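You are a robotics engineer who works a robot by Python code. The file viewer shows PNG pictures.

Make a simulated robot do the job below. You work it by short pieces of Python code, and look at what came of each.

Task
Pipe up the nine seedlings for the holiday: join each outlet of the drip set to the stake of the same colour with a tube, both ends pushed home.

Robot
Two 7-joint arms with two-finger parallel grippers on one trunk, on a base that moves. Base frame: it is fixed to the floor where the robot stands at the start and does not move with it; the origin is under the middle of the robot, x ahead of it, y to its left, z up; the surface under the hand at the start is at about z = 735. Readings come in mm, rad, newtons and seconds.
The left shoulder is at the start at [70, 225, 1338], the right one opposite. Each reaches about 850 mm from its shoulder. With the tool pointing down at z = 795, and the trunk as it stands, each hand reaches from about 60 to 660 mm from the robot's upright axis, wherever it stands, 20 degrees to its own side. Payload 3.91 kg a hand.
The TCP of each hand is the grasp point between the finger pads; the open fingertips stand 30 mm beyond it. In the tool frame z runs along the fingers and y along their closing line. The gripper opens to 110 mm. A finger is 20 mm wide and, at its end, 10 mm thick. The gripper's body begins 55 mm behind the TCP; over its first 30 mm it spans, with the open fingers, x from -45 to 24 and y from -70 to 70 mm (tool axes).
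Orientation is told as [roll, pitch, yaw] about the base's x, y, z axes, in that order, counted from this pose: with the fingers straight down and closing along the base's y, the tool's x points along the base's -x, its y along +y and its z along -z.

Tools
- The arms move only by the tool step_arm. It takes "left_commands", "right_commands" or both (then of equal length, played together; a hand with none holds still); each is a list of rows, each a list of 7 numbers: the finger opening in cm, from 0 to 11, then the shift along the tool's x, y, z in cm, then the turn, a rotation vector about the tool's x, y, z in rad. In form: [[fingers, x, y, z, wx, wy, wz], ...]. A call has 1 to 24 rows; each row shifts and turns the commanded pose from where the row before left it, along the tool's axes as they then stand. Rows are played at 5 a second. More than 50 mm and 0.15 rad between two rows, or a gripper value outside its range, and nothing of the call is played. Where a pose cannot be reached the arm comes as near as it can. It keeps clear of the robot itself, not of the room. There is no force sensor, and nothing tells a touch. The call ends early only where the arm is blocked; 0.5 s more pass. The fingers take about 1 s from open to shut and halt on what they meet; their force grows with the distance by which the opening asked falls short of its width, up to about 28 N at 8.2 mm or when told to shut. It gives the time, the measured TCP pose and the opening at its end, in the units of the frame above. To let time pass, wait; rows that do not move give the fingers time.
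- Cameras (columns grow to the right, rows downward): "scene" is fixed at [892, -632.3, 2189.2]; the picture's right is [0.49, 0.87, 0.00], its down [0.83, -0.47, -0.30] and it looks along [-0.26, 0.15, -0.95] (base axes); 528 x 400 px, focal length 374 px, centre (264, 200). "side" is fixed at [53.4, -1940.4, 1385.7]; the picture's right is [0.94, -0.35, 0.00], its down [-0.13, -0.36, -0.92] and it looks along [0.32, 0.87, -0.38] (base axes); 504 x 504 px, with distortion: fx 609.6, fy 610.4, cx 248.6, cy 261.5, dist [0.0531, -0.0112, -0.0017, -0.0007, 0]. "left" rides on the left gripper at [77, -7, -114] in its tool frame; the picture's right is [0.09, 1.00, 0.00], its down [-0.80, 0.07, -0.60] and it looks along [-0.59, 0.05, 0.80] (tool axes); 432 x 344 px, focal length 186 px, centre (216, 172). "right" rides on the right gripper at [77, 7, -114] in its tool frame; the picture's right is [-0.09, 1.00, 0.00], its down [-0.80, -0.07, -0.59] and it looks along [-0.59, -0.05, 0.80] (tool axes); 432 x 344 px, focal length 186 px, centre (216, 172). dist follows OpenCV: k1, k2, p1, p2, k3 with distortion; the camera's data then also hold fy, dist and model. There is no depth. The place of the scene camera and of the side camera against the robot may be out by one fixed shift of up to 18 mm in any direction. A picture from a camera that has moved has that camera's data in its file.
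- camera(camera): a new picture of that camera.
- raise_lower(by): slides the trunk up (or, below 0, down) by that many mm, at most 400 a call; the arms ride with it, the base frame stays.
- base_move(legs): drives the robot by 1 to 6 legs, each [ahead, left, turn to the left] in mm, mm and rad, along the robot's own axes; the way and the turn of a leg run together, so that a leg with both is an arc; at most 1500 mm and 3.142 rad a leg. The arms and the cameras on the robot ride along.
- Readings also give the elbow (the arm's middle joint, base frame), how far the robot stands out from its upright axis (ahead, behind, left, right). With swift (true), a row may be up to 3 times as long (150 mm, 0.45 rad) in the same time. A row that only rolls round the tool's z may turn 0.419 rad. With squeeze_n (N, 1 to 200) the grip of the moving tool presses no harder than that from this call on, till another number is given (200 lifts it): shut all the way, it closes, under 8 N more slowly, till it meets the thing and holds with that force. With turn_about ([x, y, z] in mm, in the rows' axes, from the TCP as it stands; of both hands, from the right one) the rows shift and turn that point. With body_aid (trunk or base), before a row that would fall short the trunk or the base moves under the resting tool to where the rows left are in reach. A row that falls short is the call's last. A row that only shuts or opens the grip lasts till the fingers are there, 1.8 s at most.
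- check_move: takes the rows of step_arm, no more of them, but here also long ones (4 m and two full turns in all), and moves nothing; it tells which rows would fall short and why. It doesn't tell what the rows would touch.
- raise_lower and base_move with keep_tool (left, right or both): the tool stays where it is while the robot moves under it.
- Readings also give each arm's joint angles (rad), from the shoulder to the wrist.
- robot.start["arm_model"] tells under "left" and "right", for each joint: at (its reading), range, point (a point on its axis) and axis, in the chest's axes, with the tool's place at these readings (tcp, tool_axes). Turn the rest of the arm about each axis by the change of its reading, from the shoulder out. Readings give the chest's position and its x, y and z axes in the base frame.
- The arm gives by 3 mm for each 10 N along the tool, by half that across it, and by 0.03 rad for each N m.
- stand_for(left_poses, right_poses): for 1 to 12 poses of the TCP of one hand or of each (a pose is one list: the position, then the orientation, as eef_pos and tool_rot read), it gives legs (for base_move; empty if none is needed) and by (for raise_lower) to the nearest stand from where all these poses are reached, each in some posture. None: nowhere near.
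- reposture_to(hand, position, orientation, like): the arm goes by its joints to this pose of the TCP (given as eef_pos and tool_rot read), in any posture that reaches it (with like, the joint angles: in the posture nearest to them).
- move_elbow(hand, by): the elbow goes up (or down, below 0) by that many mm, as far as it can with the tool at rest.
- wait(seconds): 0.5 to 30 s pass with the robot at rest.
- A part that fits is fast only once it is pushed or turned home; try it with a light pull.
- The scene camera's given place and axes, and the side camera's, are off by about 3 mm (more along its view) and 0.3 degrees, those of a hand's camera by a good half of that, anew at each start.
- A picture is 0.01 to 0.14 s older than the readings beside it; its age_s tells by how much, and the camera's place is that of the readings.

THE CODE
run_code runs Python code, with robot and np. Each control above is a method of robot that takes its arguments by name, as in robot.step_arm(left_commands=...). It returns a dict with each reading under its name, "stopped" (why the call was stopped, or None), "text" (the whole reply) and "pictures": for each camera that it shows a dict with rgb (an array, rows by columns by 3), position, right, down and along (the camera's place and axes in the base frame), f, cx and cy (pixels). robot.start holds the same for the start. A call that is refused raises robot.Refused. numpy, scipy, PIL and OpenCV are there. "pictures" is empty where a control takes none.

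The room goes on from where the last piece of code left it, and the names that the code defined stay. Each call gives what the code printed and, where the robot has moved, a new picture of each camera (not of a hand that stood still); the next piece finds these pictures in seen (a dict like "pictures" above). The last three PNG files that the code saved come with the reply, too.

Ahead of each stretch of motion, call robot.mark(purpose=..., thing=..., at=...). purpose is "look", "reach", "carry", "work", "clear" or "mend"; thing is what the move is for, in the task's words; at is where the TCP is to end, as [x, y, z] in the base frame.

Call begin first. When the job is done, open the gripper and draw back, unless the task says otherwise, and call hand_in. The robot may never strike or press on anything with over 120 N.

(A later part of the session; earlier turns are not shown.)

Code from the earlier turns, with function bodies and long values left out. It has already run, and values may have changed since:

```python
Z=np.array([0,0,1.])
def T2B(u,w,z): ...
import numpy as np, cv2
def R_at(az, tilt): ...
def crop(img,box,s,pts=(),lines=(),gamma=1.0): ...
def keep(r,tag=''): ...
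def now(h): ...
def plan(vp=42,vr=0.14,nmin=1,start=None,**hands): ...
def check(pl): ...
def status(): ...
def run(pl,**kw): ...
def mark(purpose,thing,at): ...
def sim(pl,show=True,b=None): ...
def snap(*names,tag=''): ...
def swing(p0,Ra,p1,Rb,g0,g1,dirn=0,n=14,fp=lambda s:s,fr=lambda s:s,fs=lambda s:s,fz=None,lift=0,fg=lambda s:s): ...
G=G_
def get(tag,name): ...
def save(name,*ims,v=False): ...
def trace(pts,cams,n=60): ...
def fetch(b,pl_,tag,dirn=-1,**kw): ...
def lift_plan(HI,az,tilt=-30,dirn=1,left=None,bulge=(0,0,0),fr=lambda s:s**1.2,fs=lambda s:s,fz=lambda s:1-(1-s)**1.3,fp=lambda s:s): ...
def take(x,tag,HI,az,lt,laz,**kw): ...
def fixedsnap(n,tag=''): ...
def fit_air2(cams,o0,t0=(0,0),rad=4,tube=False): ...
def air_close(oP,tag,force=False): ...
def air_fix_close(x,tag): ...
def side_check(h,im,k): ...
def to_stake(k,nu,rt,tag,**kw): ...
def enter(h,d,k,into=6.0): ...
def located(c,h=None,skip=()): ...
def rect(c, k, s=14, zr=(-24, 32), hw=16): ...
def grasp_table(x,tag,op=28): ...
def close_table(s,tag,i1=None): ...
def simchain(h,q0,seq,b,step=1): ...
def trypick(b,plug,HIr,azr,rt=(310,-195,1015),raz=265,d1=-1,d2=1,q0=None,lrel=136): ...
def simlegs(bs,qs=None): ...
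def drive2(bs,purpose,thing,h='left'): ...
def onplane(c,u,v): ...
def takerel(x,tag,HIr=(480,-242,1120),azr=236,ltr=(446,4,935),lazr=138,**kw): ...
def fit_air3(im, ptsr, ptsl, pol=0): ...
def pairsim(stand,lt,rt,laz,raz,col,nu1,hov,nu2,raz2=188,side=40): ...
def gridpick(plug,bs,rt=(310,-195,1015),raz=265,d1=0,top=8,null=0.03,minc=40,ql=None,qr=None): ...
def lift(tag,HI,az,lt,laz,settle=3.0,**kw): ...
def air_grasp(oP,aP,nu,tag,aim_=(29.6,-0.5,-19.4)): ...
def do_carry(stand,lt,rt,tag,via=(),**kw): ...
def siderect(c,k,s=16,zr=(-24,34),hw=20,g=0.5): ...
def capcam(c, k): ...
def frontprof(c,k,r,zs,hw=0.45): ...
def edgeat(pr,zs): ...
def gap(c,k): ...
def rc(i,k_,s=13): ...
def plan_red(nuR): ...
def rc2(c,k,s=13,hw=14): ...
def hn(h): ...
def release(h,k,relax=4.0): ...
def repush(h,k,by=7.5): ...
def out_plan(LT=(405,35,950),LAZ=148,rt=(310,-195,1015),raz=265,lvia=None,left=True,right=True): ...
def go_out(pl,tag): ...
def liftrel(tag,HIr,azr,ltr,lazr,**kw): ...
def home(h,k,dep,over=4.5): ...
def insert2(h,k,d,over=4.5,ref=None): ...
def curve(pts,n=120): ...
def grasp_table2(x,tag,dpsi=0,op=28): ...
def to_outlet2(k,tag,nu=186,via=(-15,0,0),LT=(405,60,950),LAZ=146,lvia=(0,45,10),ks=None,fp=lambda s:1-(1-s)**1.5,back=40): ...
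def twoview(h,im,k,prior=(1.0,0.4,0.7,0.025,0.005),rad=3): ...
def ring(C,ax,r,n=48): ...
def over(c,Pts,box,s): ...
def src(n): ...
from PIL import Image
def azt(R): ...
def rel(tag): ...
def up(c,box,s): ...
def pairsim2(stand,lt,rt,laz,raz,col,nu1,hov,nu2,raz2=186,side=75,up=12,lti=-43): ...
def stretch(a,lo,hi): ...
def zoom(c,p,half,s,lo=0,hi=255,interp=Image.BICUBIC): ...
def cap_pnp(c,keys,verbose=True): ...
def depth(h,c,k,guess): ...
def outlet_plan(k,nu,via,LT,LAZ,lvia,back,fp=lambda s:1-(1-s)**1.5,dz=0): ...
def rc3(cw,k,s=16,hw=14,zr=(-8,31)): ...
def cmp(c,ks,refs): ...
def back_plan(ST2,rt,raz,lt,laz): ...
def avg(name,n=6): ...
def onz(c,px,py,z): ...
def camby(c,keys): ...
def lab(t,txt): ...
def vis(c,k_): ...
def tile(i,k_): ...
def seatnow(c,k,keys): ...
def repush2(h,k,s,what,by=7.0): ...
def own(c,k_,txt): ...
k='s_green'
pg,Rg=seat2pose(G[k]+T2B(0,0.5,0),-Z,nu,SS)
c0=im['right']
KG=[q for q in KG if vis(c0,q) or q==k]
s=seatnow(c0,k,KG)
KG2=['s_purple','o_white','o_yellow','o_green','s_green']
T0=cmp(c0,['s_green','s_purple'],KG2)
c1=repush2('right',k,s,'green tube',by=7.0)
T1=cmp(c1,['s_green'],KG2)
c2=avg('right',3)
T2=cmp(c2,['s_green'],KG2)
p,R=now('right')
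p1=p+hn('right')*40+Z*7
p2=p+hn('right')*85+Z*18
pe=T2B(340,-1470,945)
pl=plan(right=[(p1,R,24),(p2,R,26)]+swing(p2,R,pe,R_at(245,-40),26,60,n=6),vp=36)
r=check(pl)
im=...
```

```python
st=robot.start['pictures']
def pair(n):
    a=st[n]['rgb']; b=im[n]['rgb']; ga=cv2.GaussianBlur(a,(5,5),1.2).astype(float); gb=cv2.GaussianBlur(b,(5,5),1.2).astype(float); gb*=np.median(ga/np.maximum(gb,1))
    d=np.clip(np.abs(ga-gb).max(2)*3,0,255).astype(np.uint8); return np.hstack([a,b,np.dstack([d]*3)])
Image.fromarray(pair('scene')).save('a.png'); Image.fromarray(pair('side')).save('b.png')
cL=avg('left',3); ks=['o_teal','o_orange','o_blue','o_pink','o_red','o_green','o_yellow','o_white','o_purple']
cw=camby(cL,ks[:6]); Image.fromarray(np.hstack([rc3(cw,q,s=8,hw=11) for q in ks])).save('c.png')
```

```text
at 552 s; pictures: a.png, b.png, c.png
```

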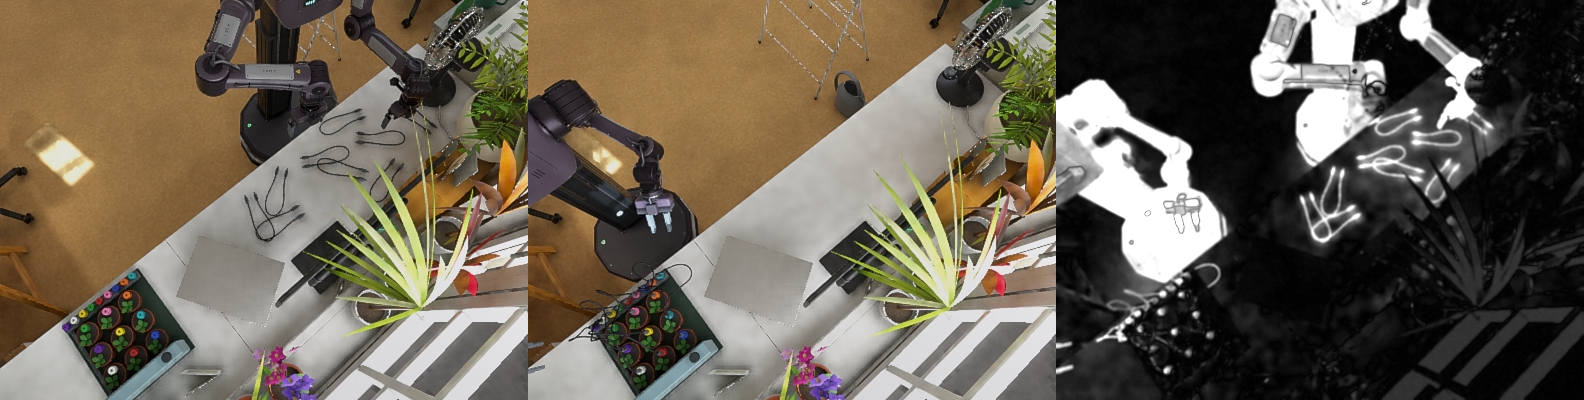

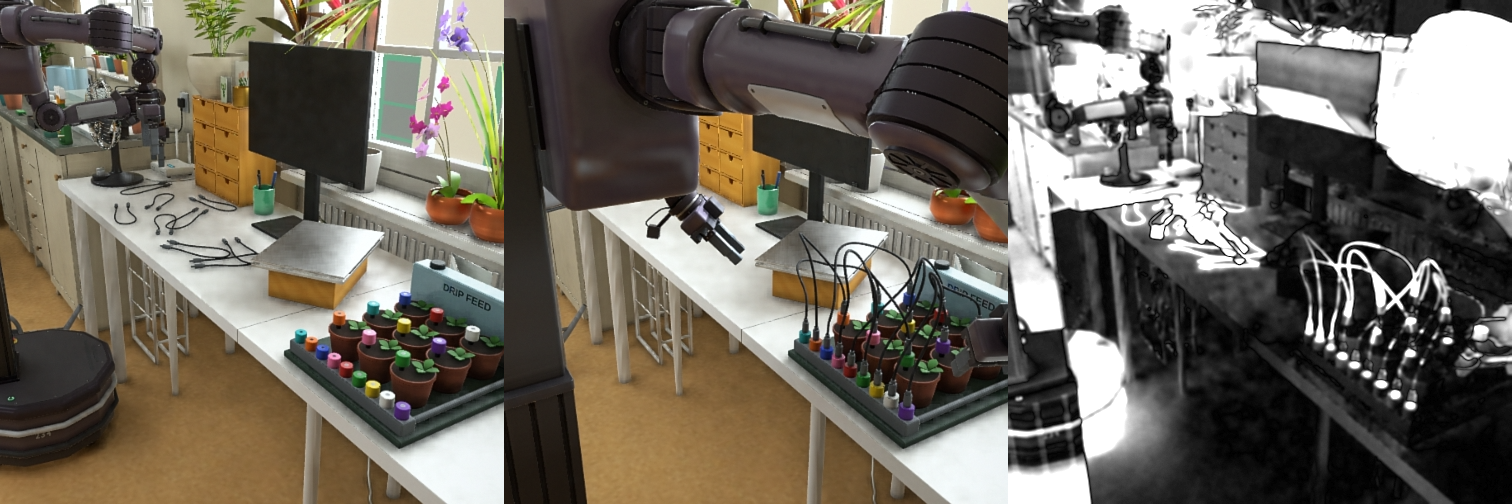

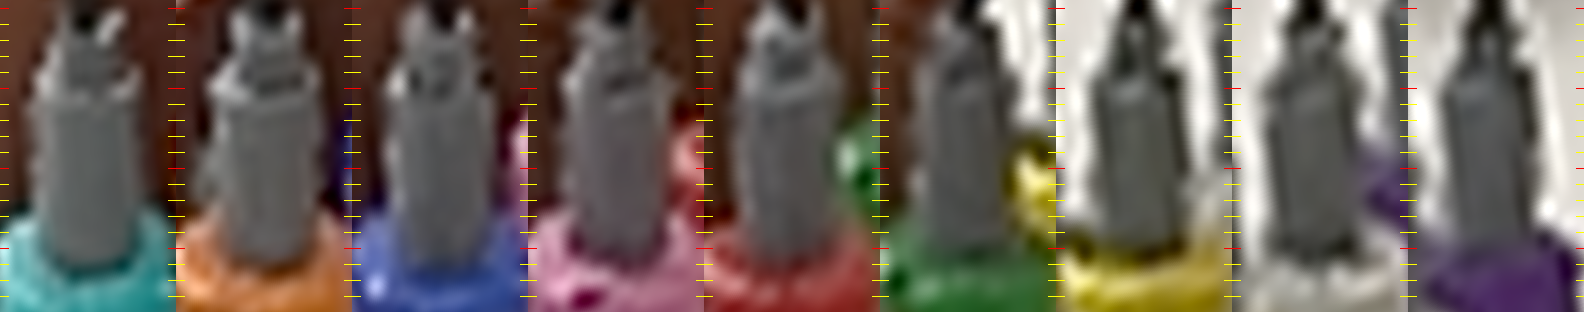

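```python
cF=avg('right',3)
def own2(c,k_,txt):
    cw=capcam(c,k_)[0]; v=c['position']-G[k_]
    return lab(rc3(cw,k_,s=11,hw=13),'%s %s %d %d'%(txt,k_,np.linalg.norm(v),np.degrees(np.arcsin(v[2]/np.linalg.norm(v)))))
save('a.png',own2(c2,'o_white','green'),own2(c2,'o_yellow','green'),own2(get('prep','right'),'o_purple','before'),own2(cF,'o_purple','final'),own2(cF,'s_green','final'),own2(cF,'s_purple','final'))
```

```text
at 552 s; pictures: a.png
```

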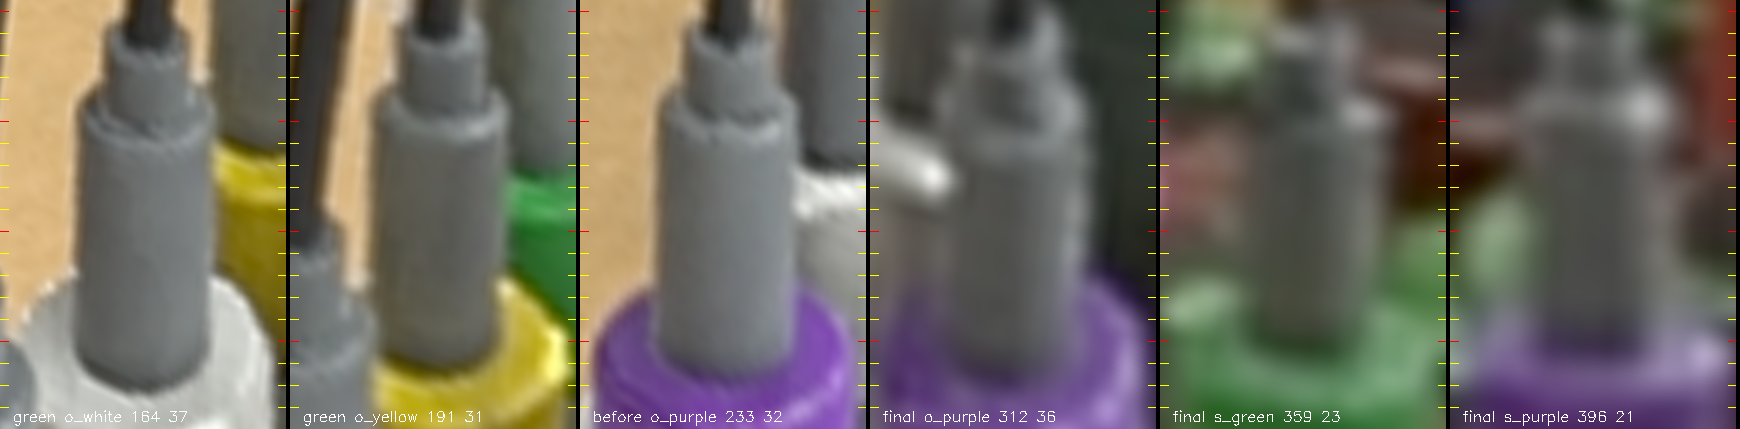

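Request:
hand_in()

```text
Handed in.
```

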